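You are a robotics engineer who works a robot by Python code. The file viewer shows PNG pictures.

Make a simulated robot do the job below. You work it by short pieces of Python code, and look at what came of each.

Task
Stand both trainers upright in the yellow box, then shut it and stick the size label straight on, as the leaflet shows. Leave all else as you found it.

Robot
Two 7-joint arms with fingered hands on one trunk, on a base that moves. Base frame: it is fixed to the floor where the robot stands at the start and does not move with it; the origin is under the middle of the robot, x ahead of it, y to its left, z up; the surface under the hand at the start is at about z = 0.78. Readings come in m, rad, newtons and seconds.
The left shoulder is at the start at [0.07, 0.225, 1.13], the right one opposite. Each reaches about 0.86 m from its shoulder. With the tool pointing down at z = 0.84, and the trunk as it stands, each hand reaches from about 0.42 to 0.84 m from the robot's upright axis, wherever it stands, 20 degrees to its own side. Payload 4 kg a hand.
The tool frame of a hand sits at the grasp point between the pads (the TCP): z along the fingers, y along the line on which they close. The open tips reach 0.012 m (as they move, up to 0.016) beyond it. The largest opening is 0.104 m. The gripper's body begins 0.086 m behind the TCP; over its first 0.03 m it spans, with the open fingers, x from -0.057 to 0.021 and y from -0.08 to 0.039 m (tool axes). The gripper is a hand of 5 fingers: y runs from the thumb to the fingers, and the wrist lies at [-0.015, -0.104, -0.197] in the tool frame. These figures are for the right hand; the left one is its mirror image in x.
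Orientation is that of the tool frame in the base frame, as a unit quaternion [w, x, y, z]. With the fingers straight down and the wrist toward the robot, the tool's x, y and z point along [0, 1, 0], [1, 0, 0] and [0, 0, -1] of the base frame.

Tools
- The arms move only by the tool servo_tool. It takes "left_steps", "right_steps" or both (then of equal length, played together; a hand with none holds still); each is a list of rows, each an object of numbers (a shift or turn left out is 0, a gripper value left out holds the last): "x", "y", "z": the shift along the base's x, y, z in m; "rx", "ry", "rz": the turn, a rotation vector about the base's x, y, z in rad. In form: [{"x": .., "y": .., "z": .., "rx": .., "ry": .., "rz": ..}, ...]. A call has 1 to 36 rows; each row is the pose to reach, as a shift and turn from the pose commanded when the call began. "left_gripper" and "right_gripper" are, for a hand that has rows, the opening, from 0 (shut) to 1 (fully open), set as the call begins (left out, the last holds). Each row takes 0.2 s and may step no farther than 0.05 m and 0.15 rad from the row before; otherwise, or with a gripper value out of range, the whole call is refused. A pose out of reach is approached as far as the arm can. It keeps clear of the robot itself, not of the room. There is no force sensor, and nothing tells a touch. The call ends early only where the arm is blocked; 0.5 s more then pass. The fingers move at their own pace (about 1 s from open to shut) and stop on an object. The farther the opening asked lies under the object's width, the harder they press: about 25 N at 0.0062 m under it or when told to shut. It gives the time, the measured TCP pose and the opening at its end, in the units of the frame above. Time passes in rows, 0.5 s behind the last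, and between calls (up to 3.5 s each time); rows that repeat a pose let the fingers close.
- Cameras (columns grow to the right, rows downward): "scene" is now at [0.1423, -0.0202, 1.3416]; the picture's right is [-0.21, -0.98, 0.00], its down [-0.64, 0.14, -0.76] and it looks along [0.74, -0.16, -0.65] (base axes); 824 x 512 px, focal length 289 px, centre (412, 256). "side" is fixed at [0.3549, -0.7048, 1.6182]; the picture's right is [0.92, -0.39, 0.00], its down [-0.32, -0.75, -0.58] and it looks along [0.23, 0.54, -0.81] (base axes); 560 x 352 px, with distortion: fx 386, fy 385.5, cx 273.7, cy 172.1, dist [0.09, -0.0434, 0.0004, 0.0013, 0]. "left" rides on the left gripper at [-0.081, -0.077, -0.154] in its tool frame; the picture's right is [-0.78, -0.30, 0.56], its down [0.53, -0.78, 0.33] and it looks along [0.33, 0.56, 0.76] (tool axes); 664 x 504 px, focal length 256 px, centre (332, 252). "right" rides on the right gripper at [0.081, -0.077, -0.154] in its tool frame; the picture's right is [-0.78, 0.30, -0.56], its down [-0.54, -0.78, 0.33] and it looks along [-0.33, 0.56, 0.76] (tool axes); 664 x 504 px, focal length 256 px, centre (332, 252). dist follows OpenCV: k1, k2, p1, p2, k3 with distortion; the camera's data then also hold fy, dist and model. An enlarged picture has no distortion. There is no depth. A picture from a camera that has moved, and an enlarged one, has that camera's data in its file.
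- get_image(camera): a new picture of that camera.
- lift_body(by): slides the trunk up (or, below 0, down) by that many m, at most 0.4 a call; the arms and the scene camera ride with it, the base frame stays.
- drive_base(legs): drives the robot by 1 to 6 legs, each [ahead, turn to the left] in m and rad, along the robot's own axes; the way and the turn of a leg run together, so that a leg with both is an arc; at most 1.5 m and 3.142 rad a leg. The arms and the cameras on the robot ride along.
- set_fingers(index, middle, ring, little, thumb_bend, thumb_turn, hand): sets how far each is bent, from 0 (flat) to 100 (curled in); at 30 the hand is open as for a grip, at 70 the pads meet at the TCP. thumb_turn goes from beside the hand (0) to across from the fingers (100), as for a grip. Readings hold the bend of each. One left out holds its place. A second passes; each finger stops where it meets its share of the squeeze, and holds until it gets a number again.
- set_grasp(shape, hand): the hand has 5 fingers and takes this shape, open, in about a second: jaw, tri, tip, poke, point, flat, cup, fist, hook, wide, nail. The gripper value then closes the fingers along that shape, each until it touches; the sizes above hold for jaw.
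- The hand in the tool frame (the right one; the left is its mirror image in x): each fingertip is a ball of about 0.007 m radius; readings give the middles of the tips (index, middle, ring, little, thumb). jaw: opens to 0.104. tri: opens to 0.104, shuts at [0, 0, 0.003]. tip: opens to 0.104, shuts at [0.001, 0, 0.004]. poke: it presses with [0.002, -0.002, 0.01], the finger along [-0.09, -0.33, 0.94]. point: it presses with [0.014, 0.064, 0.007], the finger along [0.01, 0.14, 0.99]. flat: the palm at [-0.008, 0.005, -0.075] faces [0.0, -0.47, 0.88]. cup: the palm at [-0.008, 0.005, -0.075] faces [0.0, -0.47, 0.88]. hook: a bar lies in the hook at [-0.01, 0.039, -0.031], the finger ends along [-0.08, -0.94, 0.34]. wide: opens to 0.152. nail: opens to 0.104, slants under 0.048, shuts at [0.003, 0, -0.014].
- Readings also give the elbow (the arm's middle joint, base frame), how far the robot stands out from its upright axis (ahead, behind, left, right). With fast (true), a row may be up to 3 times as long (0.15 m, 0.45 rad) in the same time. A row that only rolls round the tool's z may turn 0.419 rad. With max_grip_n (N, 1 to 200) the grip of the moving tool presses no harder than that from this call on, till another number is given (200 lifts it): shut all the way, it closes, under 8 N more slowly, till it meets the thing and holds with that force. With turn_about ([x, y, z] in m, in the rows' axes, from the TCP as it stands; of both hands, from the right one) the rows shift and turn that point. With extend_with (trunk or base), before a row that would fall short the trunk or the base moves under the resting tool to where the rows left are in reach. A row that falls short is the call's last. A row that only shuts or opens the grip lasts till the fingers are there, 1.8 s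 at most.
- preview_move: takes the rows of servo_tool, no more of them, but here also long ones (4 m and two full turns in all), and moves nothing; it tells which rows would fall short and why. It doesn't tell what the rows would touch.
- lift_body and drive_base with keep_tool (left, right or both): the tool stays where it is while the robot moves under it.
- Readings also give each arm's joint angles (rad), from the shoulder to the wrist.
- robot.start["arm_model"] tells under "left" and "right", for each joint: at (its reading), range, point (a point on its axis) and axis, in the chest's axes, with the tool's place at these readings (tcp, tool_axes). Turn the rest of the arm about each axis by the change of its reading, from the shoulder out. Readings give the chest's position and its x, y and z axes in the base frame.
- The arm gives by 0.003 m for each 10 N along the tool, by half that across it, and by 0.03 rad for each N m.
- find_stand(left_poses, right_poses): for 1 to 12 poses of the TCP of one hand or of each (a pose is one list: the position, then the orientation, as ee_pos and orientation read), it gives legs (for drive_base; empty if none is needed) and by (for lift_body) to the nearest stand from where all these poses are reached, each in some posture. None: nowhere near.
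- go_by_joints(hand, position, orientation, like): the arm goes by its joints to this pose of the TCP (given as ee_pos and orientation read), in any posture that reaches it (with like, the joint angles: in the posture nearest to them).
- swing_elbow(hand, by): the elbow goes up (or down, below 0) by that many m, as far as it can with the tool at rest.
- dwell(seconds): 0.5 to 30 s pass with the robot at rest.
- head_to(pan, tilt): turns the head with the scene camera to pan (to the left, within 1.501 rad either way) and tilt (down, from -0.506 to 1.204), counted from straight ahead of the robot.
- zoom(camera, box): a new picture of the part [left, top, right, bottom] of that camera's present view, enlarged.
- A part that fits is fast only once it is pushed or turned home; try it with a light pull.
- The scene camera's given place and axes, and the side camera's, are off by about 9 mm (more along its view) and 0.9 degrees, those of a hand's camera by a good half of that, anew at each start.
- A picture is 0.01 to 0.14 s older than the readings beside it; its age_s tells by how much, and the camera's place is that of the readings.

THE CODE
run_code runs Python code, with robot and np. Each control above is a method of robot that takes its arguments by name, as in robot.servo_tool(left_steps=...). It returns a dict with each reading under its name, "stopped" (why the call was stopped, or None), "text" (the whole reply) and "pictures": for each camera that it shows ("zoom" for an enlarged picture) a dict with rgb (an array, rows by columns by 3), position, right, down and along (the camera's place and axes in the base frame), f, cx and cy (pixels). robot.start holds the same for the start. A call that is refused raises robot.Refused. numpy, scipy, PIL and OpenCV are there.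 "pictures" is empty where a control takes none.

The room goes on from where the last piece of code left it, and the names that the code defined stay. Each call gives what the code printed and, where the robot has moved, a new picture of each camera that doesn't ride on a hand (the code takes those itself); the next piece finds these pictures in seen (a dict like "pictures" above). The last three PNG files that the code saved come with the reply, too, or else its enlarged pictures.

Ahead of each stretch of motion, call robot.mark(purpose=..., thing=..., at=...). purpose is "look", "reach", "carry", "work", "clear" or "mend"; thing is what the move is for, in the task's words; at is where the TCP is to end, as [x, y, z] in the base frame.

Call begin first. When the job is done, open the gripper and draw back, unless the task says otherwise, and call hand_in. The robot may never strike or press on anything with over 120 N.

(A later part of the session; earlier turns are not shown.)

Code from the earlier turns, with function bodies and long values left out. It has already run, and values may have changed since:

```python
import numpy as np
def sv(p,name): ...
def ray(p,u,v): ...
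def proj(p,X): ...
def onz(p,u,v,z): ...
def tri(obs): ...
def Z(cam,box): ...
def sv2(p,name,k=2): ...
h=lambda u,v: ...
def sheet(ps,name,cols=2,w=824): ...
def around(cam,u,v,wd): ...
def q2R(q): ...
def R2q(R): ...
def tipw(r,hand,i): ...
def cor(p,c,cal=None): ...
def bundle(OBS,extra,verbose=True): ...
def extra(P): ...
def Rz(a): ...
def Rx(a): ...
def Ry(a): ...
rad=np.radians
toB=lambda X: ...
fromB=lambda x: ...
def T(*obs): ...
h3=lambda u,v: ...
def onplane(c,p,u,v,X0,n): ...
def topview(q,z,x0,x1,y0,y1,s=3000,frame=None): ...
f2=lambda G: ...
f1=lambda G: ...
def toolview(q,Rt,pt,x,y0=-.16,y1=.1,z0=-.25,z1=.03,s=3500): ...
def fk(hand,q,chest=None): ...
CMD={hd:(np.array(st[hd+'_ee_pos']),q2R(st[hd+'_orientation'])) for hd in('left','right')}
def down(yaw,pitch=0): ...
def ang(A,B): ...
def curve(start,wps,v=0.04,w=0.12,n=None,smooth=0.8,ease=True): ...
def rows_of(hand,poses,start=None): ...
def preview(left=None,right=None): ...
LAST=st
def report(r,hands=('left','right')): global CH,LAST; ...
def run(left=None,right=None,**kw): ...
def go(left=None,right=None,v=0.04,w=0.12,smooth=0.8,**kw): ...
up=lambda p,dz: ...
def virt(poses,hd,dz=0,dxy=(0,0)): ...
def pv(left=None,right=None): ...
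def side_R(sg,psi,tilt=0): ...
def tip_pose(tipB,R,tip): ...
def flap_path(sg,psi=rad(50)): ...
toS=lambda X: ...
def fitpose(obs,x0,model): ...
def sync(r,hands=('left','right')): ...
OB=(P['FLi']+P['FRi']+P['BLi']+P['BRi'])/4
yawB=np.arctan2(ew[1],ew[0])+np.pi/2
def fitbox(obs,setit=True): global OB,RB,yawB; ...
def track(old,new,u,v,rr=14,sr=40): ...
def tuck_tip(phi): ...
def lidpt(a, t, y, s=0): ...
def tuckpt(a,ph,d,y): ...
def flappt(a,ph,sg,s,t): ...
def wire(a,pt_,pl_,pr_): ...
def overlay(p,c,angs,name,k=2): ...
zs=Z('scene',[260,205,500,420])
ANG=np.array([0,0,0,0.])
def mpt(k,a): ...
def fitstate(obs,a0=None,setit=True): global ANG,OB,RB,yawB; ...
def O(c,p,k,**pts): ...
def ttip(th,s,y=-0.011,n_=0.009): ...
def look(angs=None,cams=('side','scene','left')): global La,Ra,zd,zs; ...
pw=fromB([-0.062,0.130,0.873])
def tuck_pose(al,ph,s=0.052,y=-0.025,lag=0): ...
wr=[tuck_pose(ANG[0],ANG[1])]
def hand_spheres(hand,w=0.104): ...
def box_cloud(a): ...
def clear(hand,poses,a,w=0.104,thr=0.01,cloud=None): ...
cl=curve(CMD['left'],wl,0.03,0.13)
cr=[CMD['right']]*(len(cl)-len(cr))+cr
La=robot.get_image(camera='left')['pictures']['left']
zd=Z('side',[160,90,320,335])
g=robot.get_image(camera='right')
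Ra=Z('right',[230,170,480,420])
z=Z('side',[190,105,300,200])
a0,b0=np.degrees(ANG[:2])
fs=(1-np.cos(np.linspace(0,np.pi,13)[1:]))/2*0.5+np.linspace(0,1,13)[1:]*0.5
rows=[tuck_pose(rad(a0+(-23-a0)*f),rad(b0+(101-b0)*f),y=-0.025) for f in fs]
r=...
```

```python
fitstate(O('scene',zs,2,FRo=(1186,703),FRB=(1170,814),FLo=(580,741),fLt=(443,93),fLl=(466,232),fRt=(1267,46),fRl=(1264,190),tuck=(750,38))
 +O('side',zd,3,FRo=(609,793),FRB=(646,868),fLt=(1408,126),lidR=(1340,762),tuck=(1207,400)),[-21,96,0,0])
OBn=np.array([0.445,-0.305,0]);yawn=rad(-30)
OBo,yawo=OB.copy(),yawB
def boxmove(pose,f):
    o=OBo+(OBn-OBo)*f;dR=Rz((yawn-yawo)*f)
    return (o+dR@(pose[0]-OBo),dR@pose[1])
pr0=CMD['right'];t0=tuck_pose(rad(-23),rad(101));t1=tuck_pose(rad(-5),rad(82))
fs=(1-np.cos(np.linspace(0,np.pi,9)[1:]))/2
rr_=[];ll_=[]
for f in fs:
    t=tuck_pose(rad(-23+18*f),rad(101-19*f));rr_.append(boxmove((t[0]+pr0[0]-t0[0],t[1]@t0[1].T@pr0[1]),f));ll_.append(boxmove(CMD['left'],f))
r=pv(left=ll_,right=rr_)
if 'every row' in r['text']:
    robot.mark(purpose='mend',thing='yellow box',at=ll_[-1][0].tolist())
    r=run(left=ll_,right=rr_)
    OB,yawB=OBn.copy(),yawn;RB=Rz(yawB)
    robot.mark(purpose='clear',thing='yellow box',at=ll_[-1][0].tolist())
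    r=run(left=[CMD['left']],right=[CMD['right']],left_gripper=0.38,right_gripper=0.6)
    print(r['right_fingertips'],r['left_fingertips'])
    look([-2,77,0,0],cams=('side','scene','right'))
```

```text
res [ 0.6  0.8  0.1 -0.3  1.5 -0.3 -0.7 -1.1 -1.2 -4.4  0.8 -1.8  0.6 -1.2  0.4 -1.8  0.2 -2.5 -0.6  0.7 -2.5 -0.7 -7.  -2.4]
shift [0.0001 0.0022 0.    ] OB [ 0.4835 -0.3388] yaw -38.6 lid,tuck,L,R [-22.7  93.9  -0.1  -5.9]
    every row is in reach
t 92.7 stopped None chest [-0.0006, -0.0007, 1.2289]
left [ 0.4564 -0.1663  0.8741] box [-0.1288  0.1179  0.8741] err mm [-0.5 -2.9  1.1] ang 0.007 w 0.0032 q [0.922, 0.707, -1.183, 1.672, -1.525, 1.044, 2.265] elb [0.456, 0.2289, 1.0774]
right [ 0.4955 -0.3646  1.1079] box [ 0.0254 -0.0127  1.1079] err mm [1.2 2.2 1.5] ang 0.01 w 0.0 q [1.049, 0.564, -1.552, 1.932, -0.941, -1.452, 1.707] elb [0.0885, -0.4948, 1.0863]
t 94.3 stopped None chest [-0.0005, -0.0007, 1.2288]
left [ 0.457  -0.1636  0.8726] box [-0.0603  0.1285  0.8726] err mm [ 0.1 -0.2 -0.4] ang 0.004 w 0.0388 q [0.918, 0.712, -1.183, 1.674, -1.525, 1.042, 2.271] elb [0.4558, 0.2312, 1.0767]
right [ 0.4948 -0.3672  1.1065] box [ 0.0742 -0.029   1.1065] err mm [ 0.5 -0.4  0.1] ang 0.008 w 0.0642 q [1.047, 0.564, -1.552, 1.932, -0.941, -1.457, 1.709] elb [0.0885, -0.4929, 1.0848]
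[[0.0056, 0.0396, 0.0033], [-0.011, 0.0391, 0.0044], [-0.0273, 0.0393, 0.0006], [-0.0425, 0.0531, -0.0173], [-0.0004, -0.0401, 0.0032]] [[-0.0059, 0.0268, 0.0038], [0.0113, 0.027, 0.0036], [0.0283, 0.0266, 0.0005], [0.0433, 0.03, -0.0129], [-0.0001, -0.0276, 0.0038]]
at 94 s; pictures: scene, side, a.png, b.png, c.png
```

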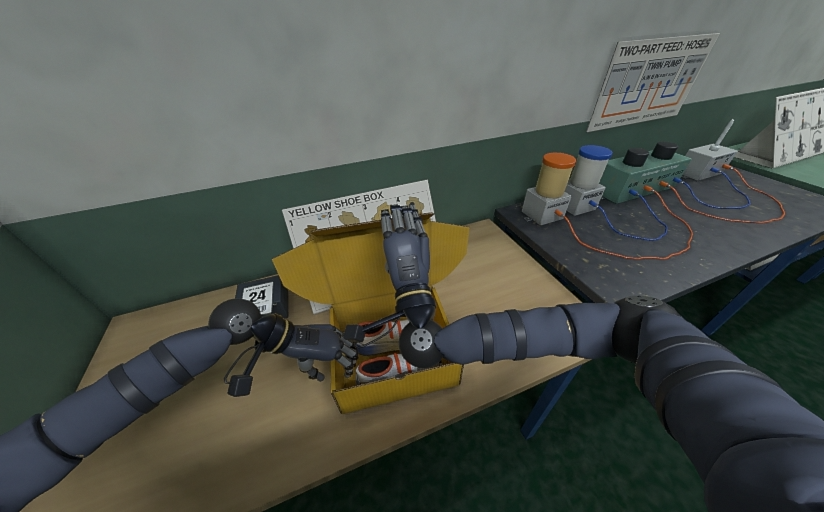

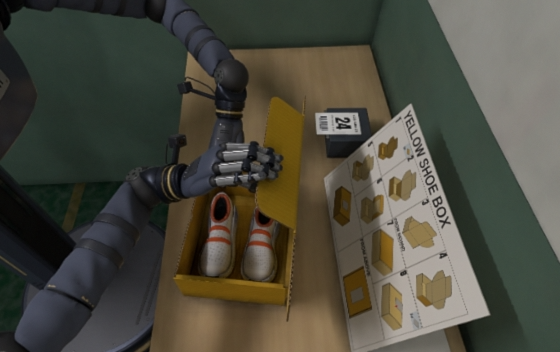

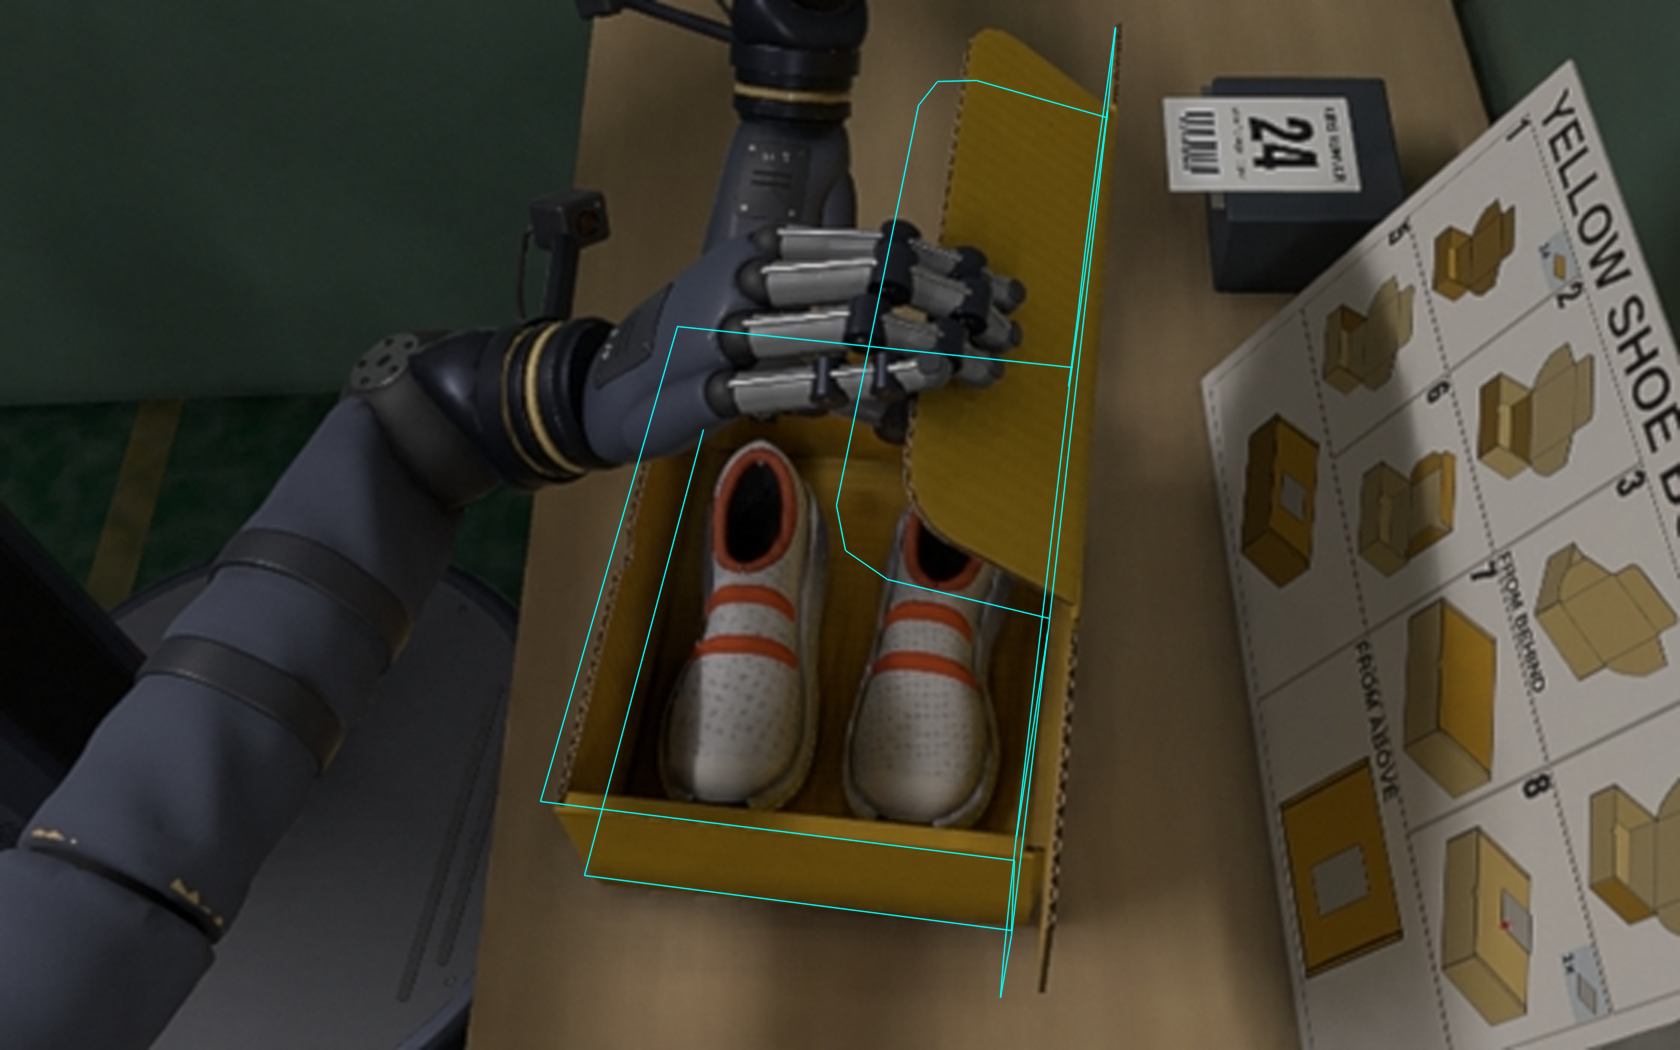

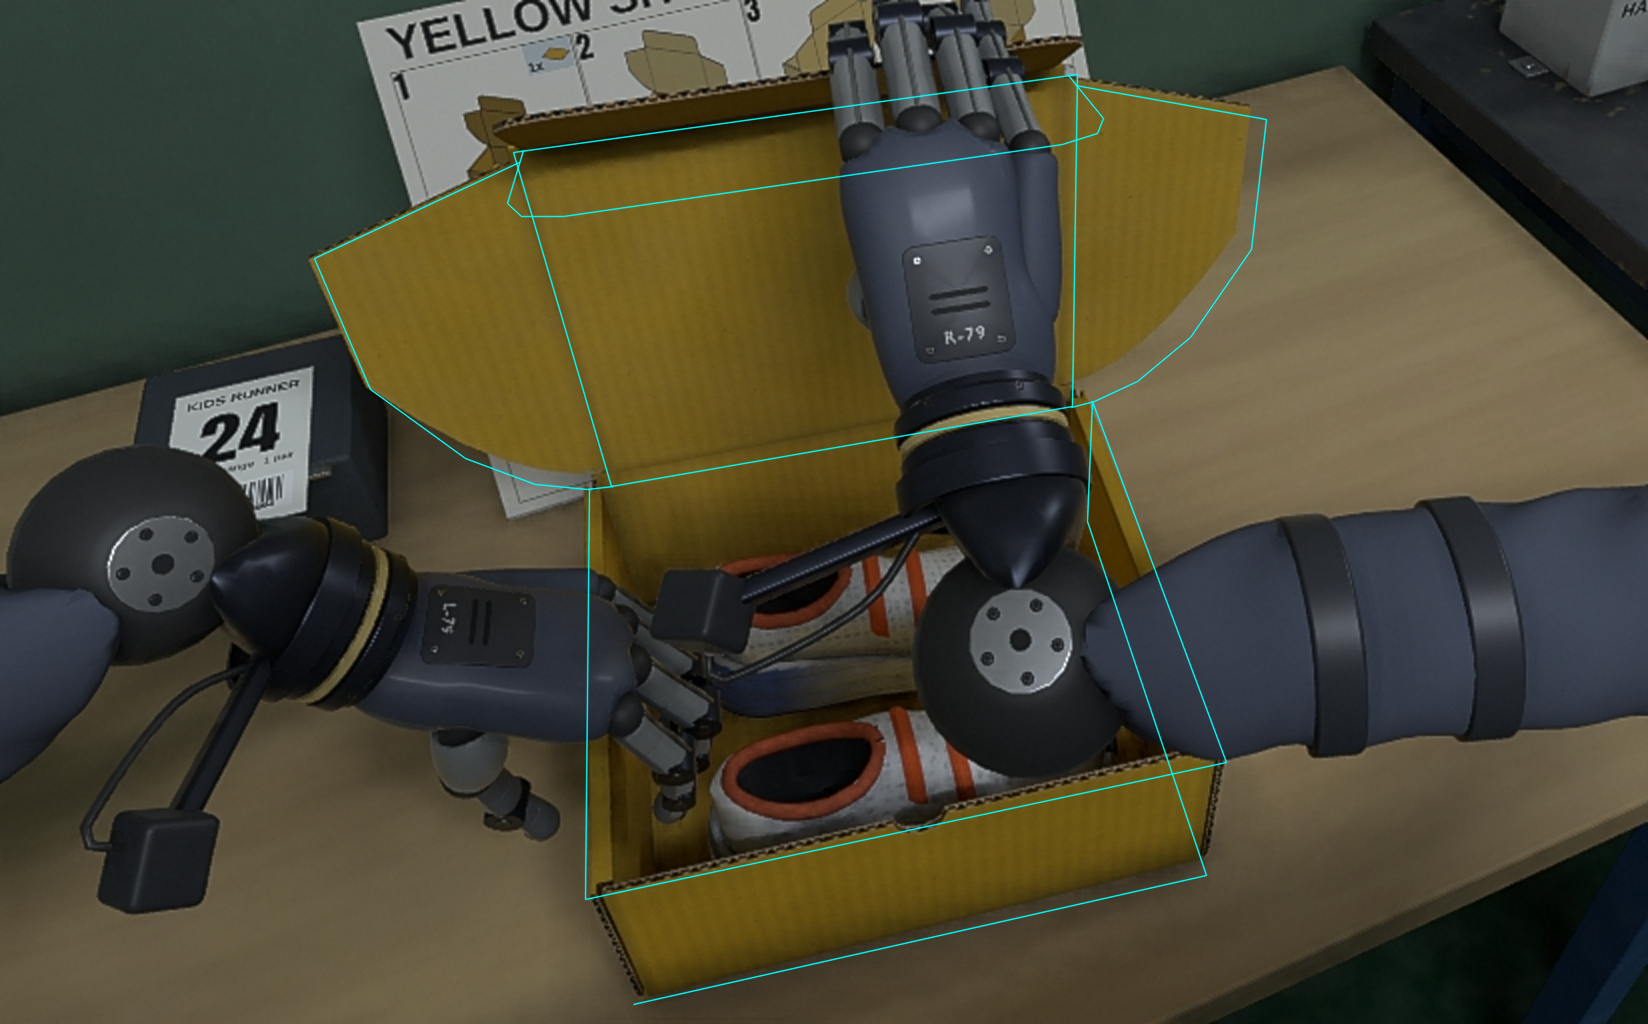

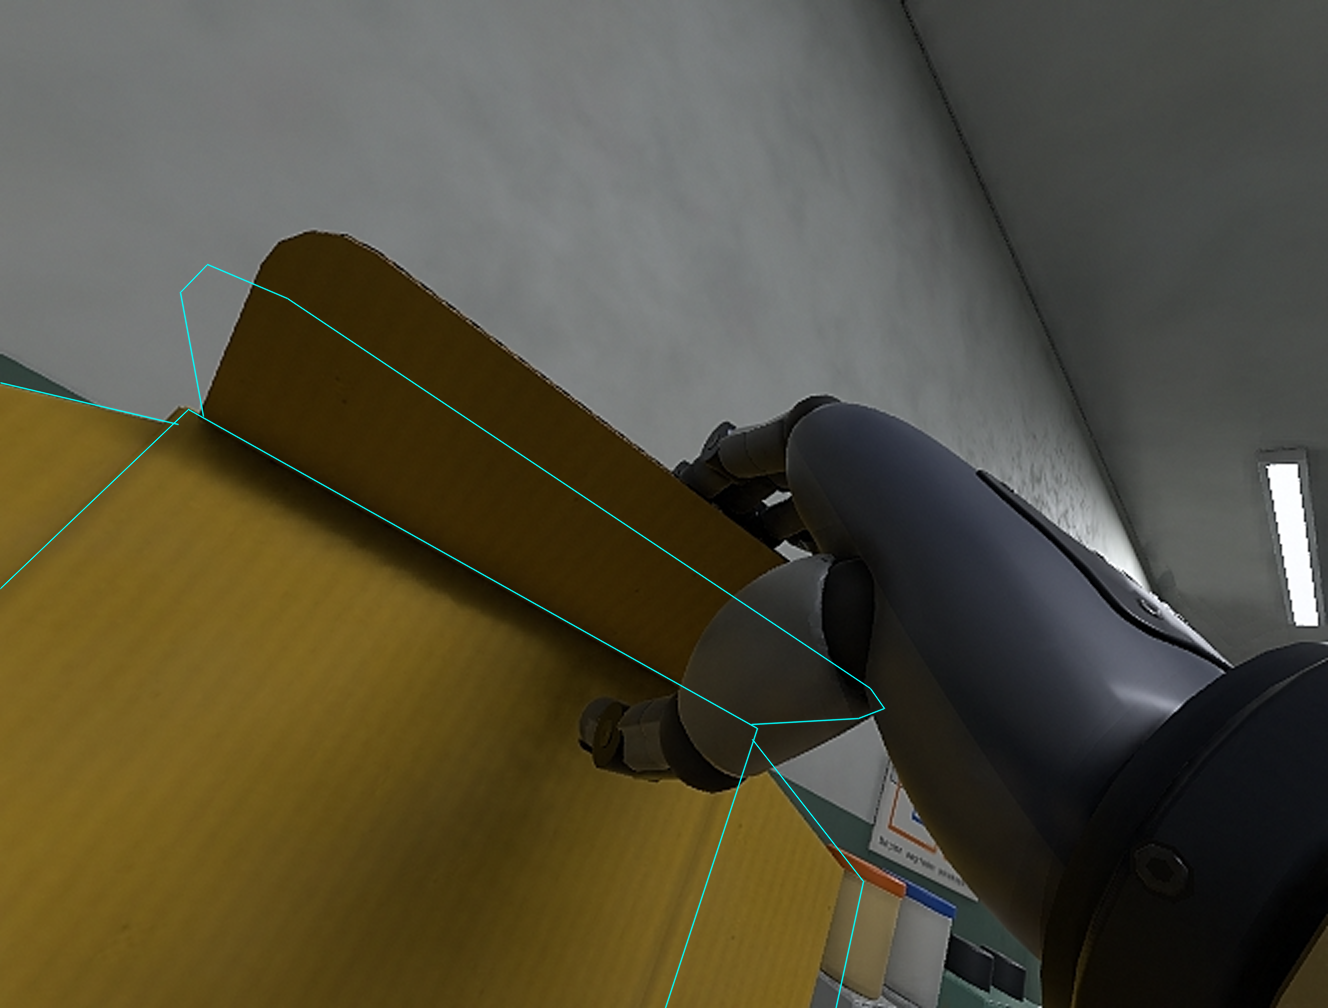

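```python
fitstate(O('scene',zs,2,FRo=(1222,759),FRB=(1207,851),FLo=(590,897),fLt=(309,259),fLl=(367,389),fRt=(1249,105),fRl=(1236,234),tuck=(700,95),BRo=(1084,392))
 +O('side',zd,3,FRo=(555,808),FRB=(603,884),fLt=(1119,26),lidR=(1075,612),fRt=(1055,910),fRl=(1043,992),tuck=(940,250))
 +O('right',Ra,2,lidL=(184,407),tuck=(540,372)),[-3,55,0,0])
for hd in('left','right'): print(hd,[toB(tipw(LAST,hd,i)) for i in range(5)])
clear('right',[(np.array(LAST['right_ee_pos']),q2R(LAST['right_orientation']))],ANG,0.064,0.02)
look(cams=('side','scene','left'))
```

```text
res [-1.3  6.3  0.8 -2.1 -0.4  0.3  0.5  1.   1.1  0.1  0.2  0.7  0.3  0.4  0.8  1.   0.6 -0.4  0.1  1.4  0.7  0.3  1.3  0.  -3.8 -0.2 -6.5  1.5 -0.6
 -1.1  0.7  0.3 -0.6]
shift [0.0045 0.0001 0.    ] OB [ 0.4489 -0.3072] yaw -28.56 lid,tuck,L,R [-2.4 51.3 -0.8 -2.1]
left [array([-0.0684,  0.1032,  0.8707]), array([-0.0512,  0.1024,  0.8708]), array([-0.0342,  0.1024,  0.8738]), array([-0.0193,  0.0994,  0.8874]), array([-0.0607,  0.1572,  0.8669])]
right [array([ 0.0814, -0.0255,  1.1443]), array([ 0.0816, -0.0421,  1.1437]), array([ 0.0772, -0.0582,  1.1448]), array([ 0.0623, -0.0727,  1.1624]), array([ 0.0631, -0.0312,  1.0667])]
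0 [ 0.069 -0.031  1.106] ['tuck-index -8']
at 94 s; pictures: a.png, b.png, c.png
```

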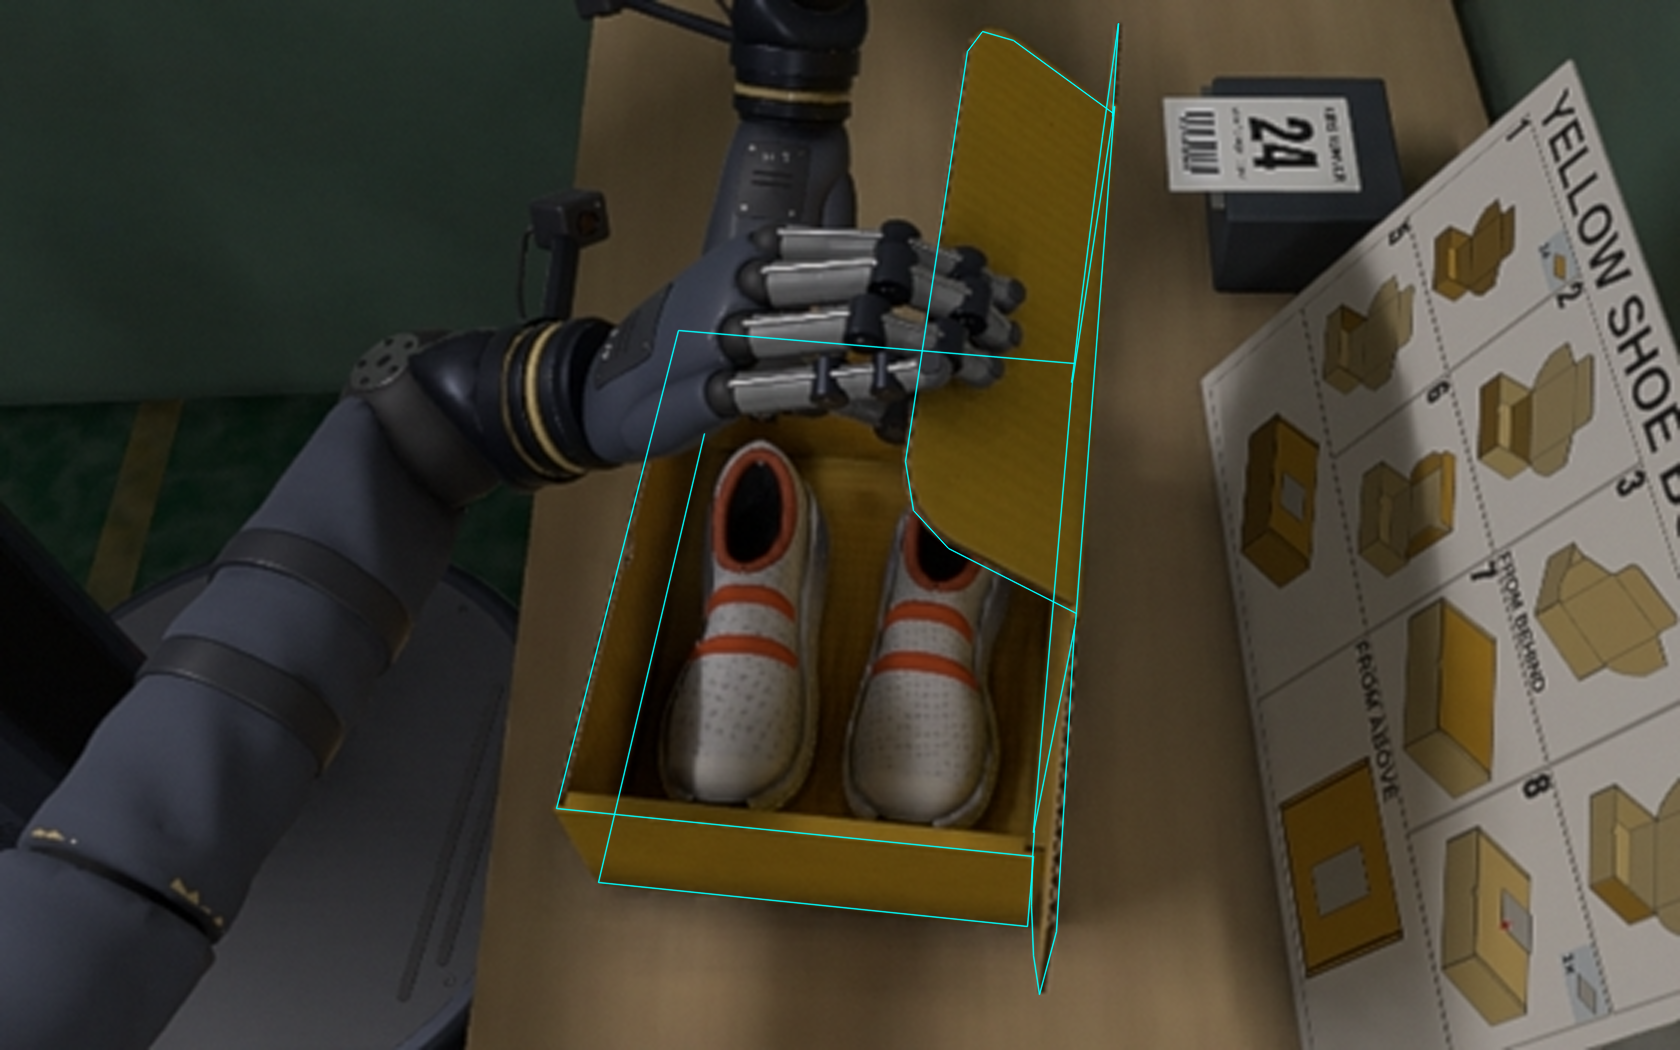

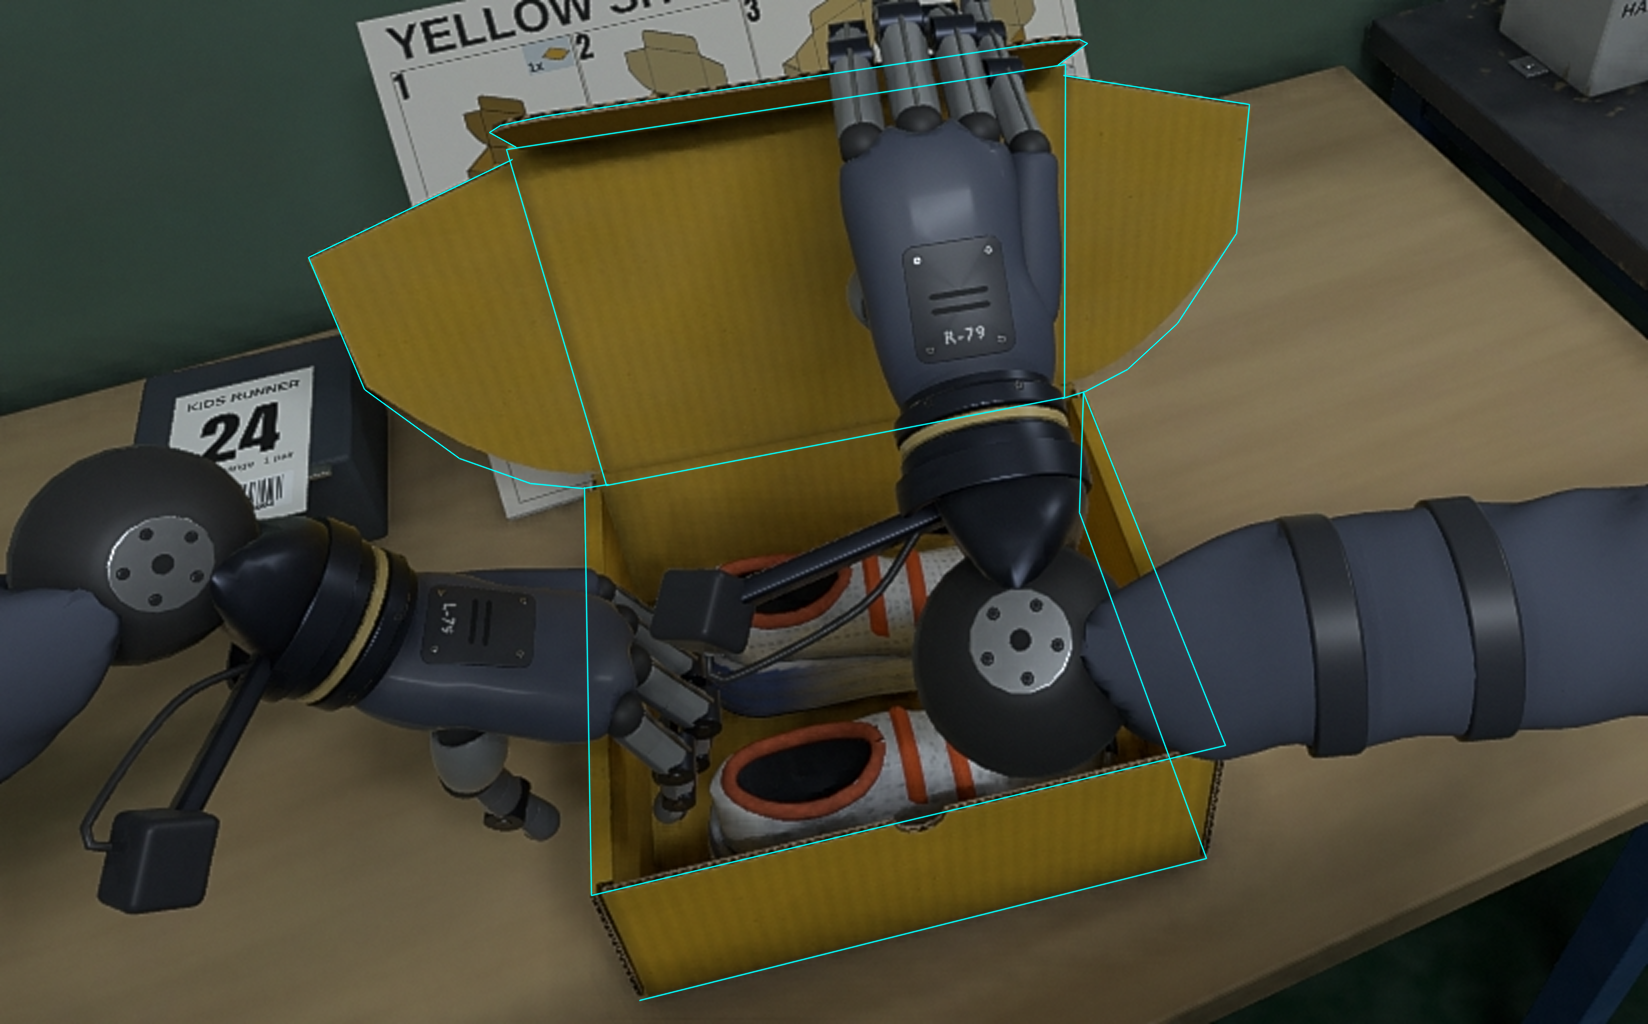

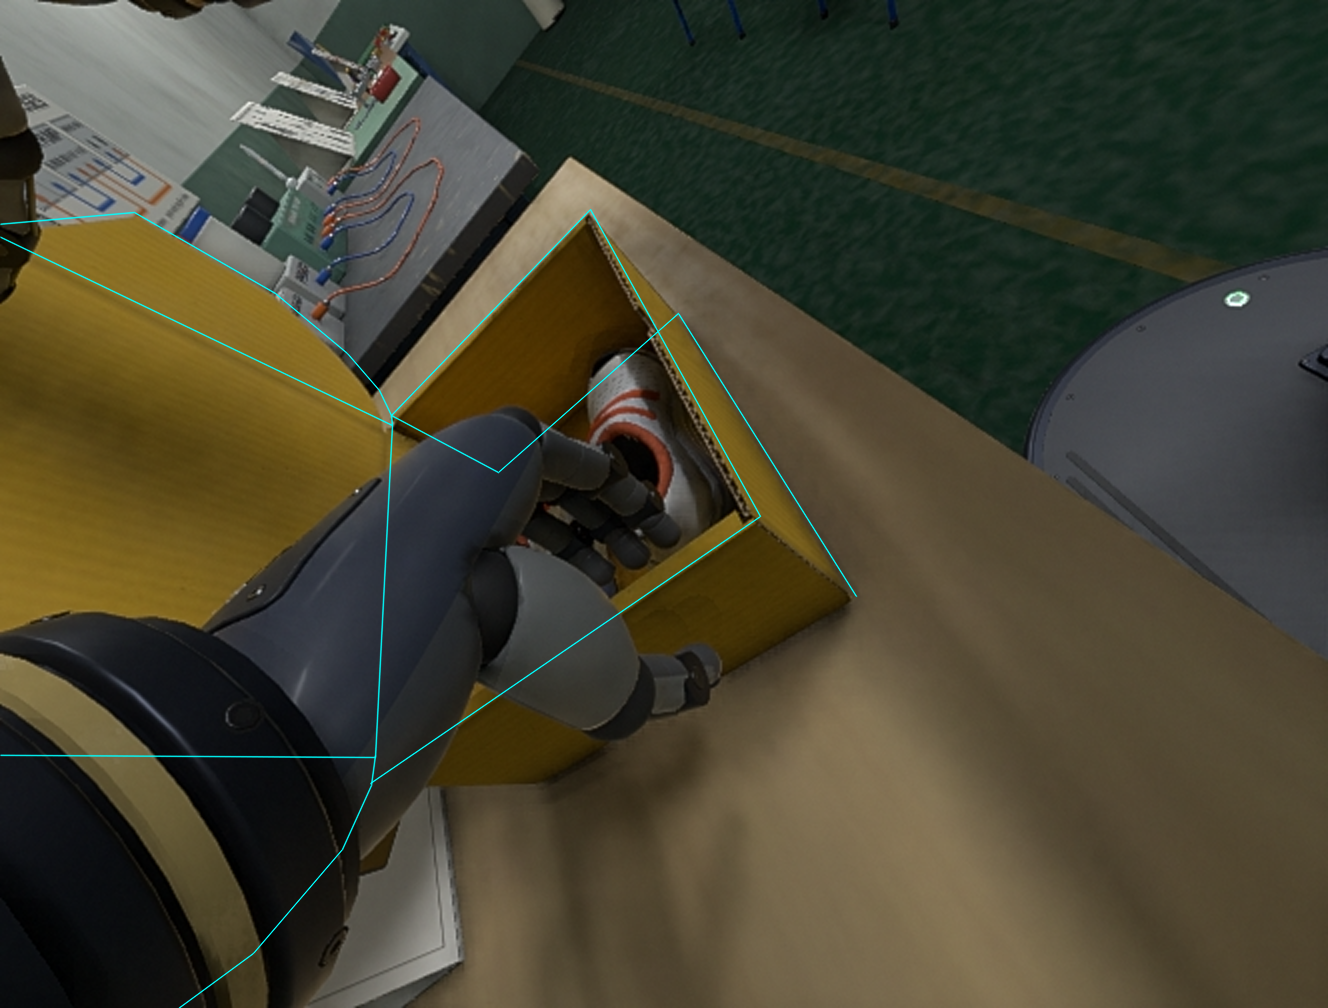

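```python
robot.mark(purpose='work',thing='front flap of the yellow box',at=tuck_pose(rad(-30),rad(138))[0].tolist())
pr,Rr=CMD['right']
r=run(left=[CMD['left']]*2,right=[(pr+RB@[-0.003,0,0.002],Rr),(pr+RB@[-0.006,0,0.004],Rr)]+[(pr+RB@[-0.006,0,0.004],Rr)]*3,left_gripper=0,right_gripper=0)
print(r['right_fingertips'],r['right_bend'],r['left_bend'])
look([0,76,0,0],cams=('side','scene','right'))
```

```text
t 95.8 stopped None chest [-0.0007, -0.0009, 1.2289]
left [ 0.4566 -0.1635  0.8725] box [-0.0619  0.1298  0.8725] err mm [-0.3 -0.1 -0.5] ang 0.003 w 0.0055 q [0.918, 0.71, -1.183, 1.674, -1.525, 1.04, 2.272] elb [0.4558, 0.2312, 1.0767]
right [ 0.4884 -0.3662  1.1103] box [ 0.0629 -0.033   1.1103] err mm [-0.6 -2.2 -0.1] ang 0.007 w 0.0473 q [1.044, 0.572, -1.548, 1.958, -0.941, -1.466, 1.693] elb [0.0872, -0.4939, 1.0845]
[[0.0056, 0.0396, 0.0033], [-0.0112, 0.0274, 0.0037], [-0.0275, 0.0323, -0.0004], [-0.0432, 0.0359, -0.0114], [-0.0004, -0.0277, 0.003]] [45.0, 54.0, 51.0, 50.0, 52.0, 100.0] [67.0, 67.0, 69.0, 70.0, 67.0, 100.0]
at 97 s; pictures: scene, side, a.png, b.png, c.png
```

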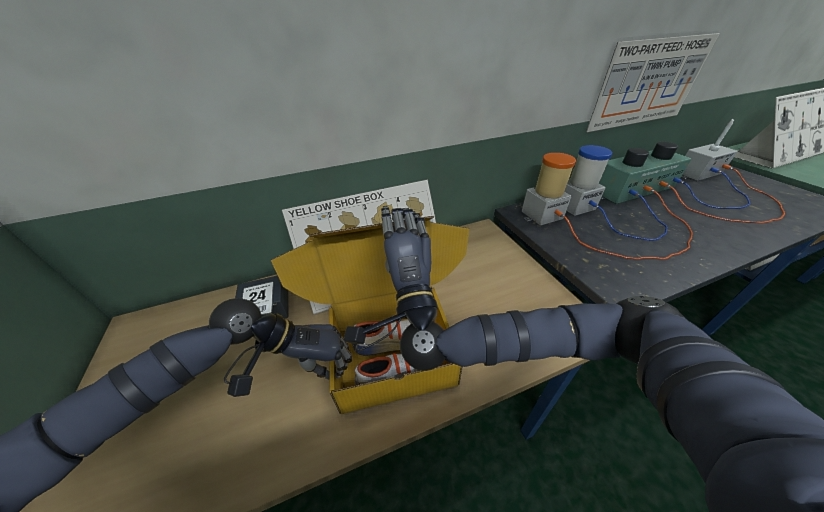

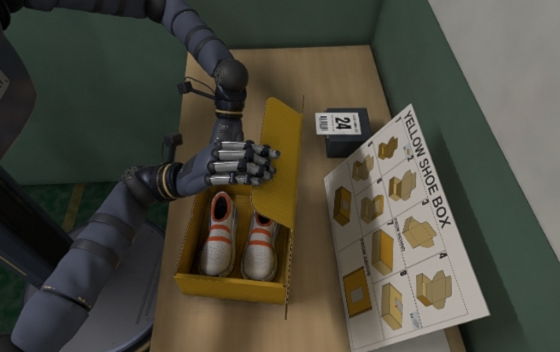

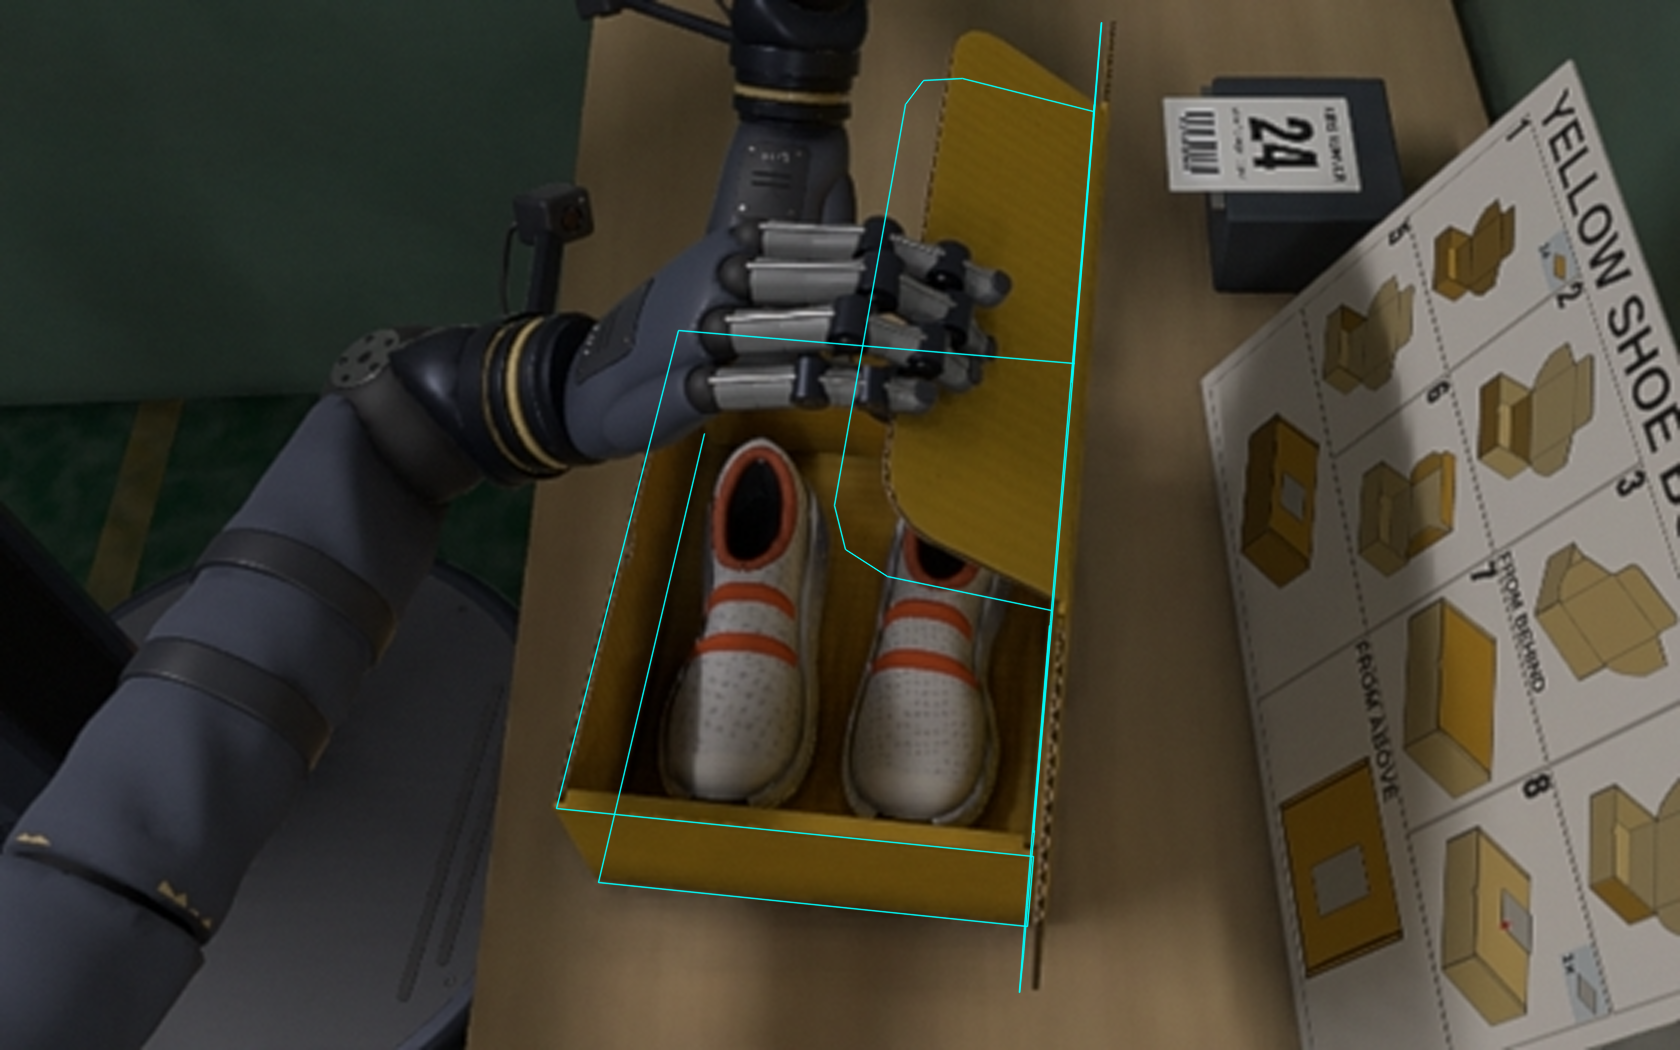

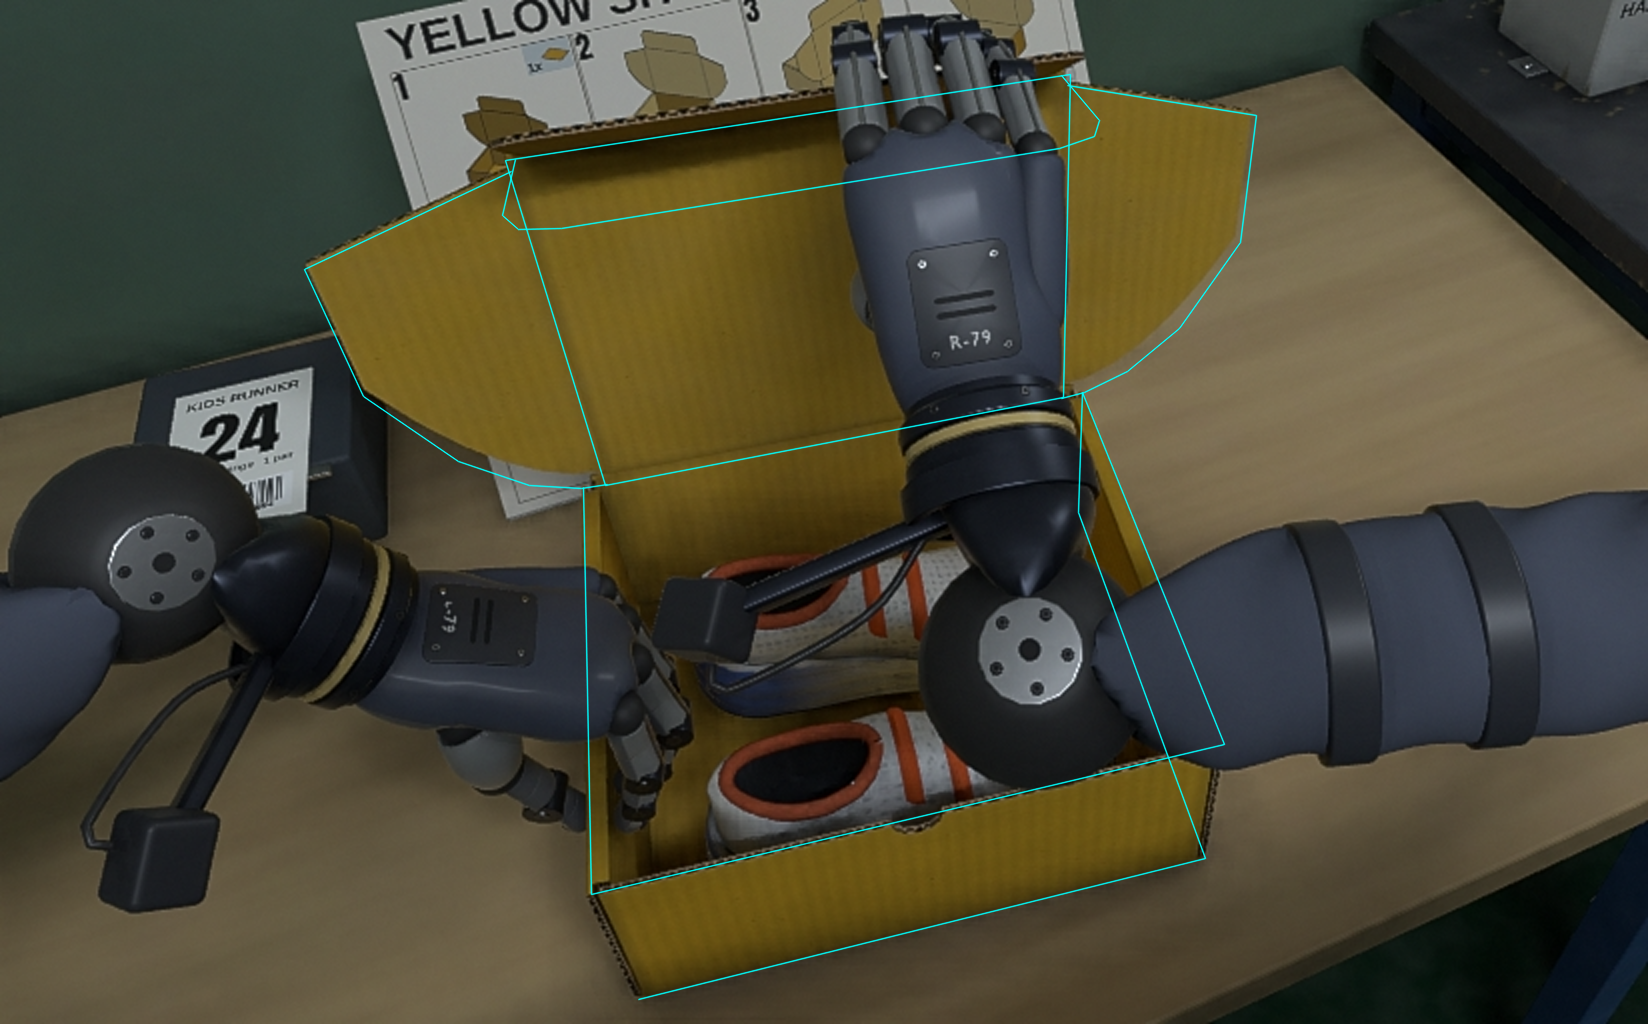

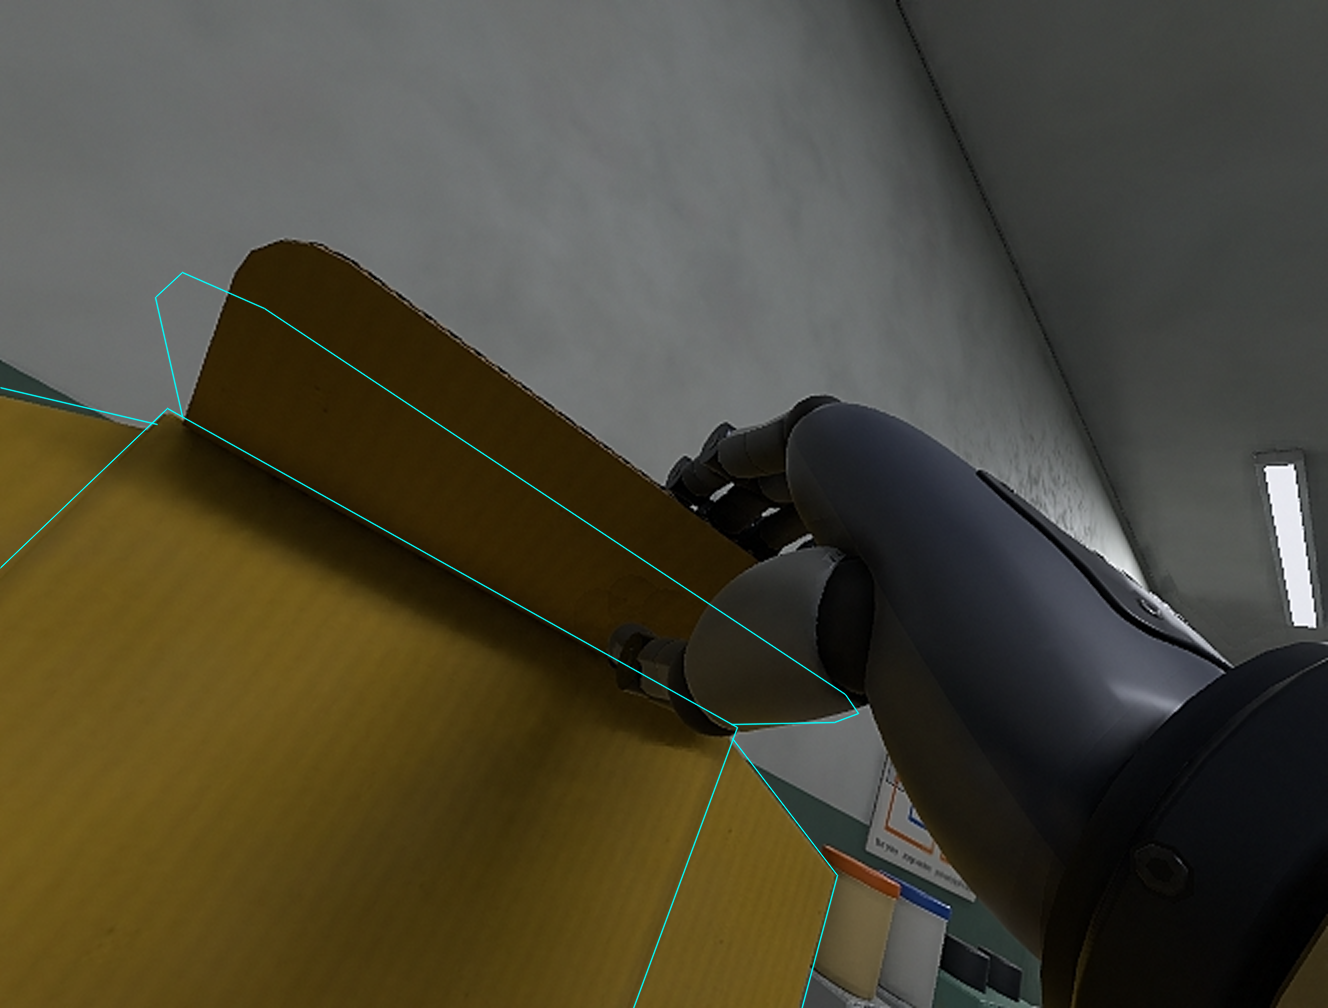

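```python
tg=tuck_pose(rad(-1.5),rad(54),s=0.056,y=-0.033,lag=rad(-8))
c=curve(CMD['right'],[tg],0.012,0.1)
r=run(right=c);print(r['right_fingertips'],r['right_bend'])
r=robot.set_fingers(hand='right',index=73,middle=73,ring=70,little=50,thumb_bend=73);report(r,['right']);print(r['right_fingertips'],r['right_bend'])
look([-1.5,54,0,0],cams=('side','scene','right'))
```

```text
t 99.5 stopped None chest [0.0002, -0.0001, 1.2317]
right [ 0.4932 -0.3691  1.1299] box [ 0.0685 -0.0332  1.1299] err mm [ 0.7 -0.7  0.4] ang 0.01 w 0.0078 q [1.147, 0.623, -1.422, 2.096, -0.466, -1.4, 1.506] elb [0.0885, -0.5078, 1.1189]
[[0.0058, 0.0256, 0.0034], [-0.0114, 0.0219, 0.0052], [-0.0269, 0.0255, 0.0], [-0.0438, 0.0323, -0.0123], [0.0021, 0.0122, -0.0013]] [57.0, 58.0, 57.0, 53.0, 70.0, 100.0]
t 100.8 stopped None chest [0.0002, -0.0001, 1.2317]
right [ 0.4931 -0.3686  1.1314] box [ 0.0682 -0.0329  1.1314] err mm [ 0.6 -0.2  1.9] ang 0.003 w 0.0062 q [1.145, 0.621, -1.421, 2.094, -0.473, -1.407, 1.51] elb [0.0863, -0.5112, 1.1188]
[[0.0078, 0.0173, 0.0048], [-0.0111, 0.0226, 0.004], [-0.0293, 0.017, 0.0014], [-0.0423, 0.034, -0.0124], [-0.0013, -0.0023, 0.0013]] [62.0, 58.0, 61.0, 51.0, 73.0, 100.0]
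at 101 s; pictures: scene, side, a.png, b.png, c.png
```

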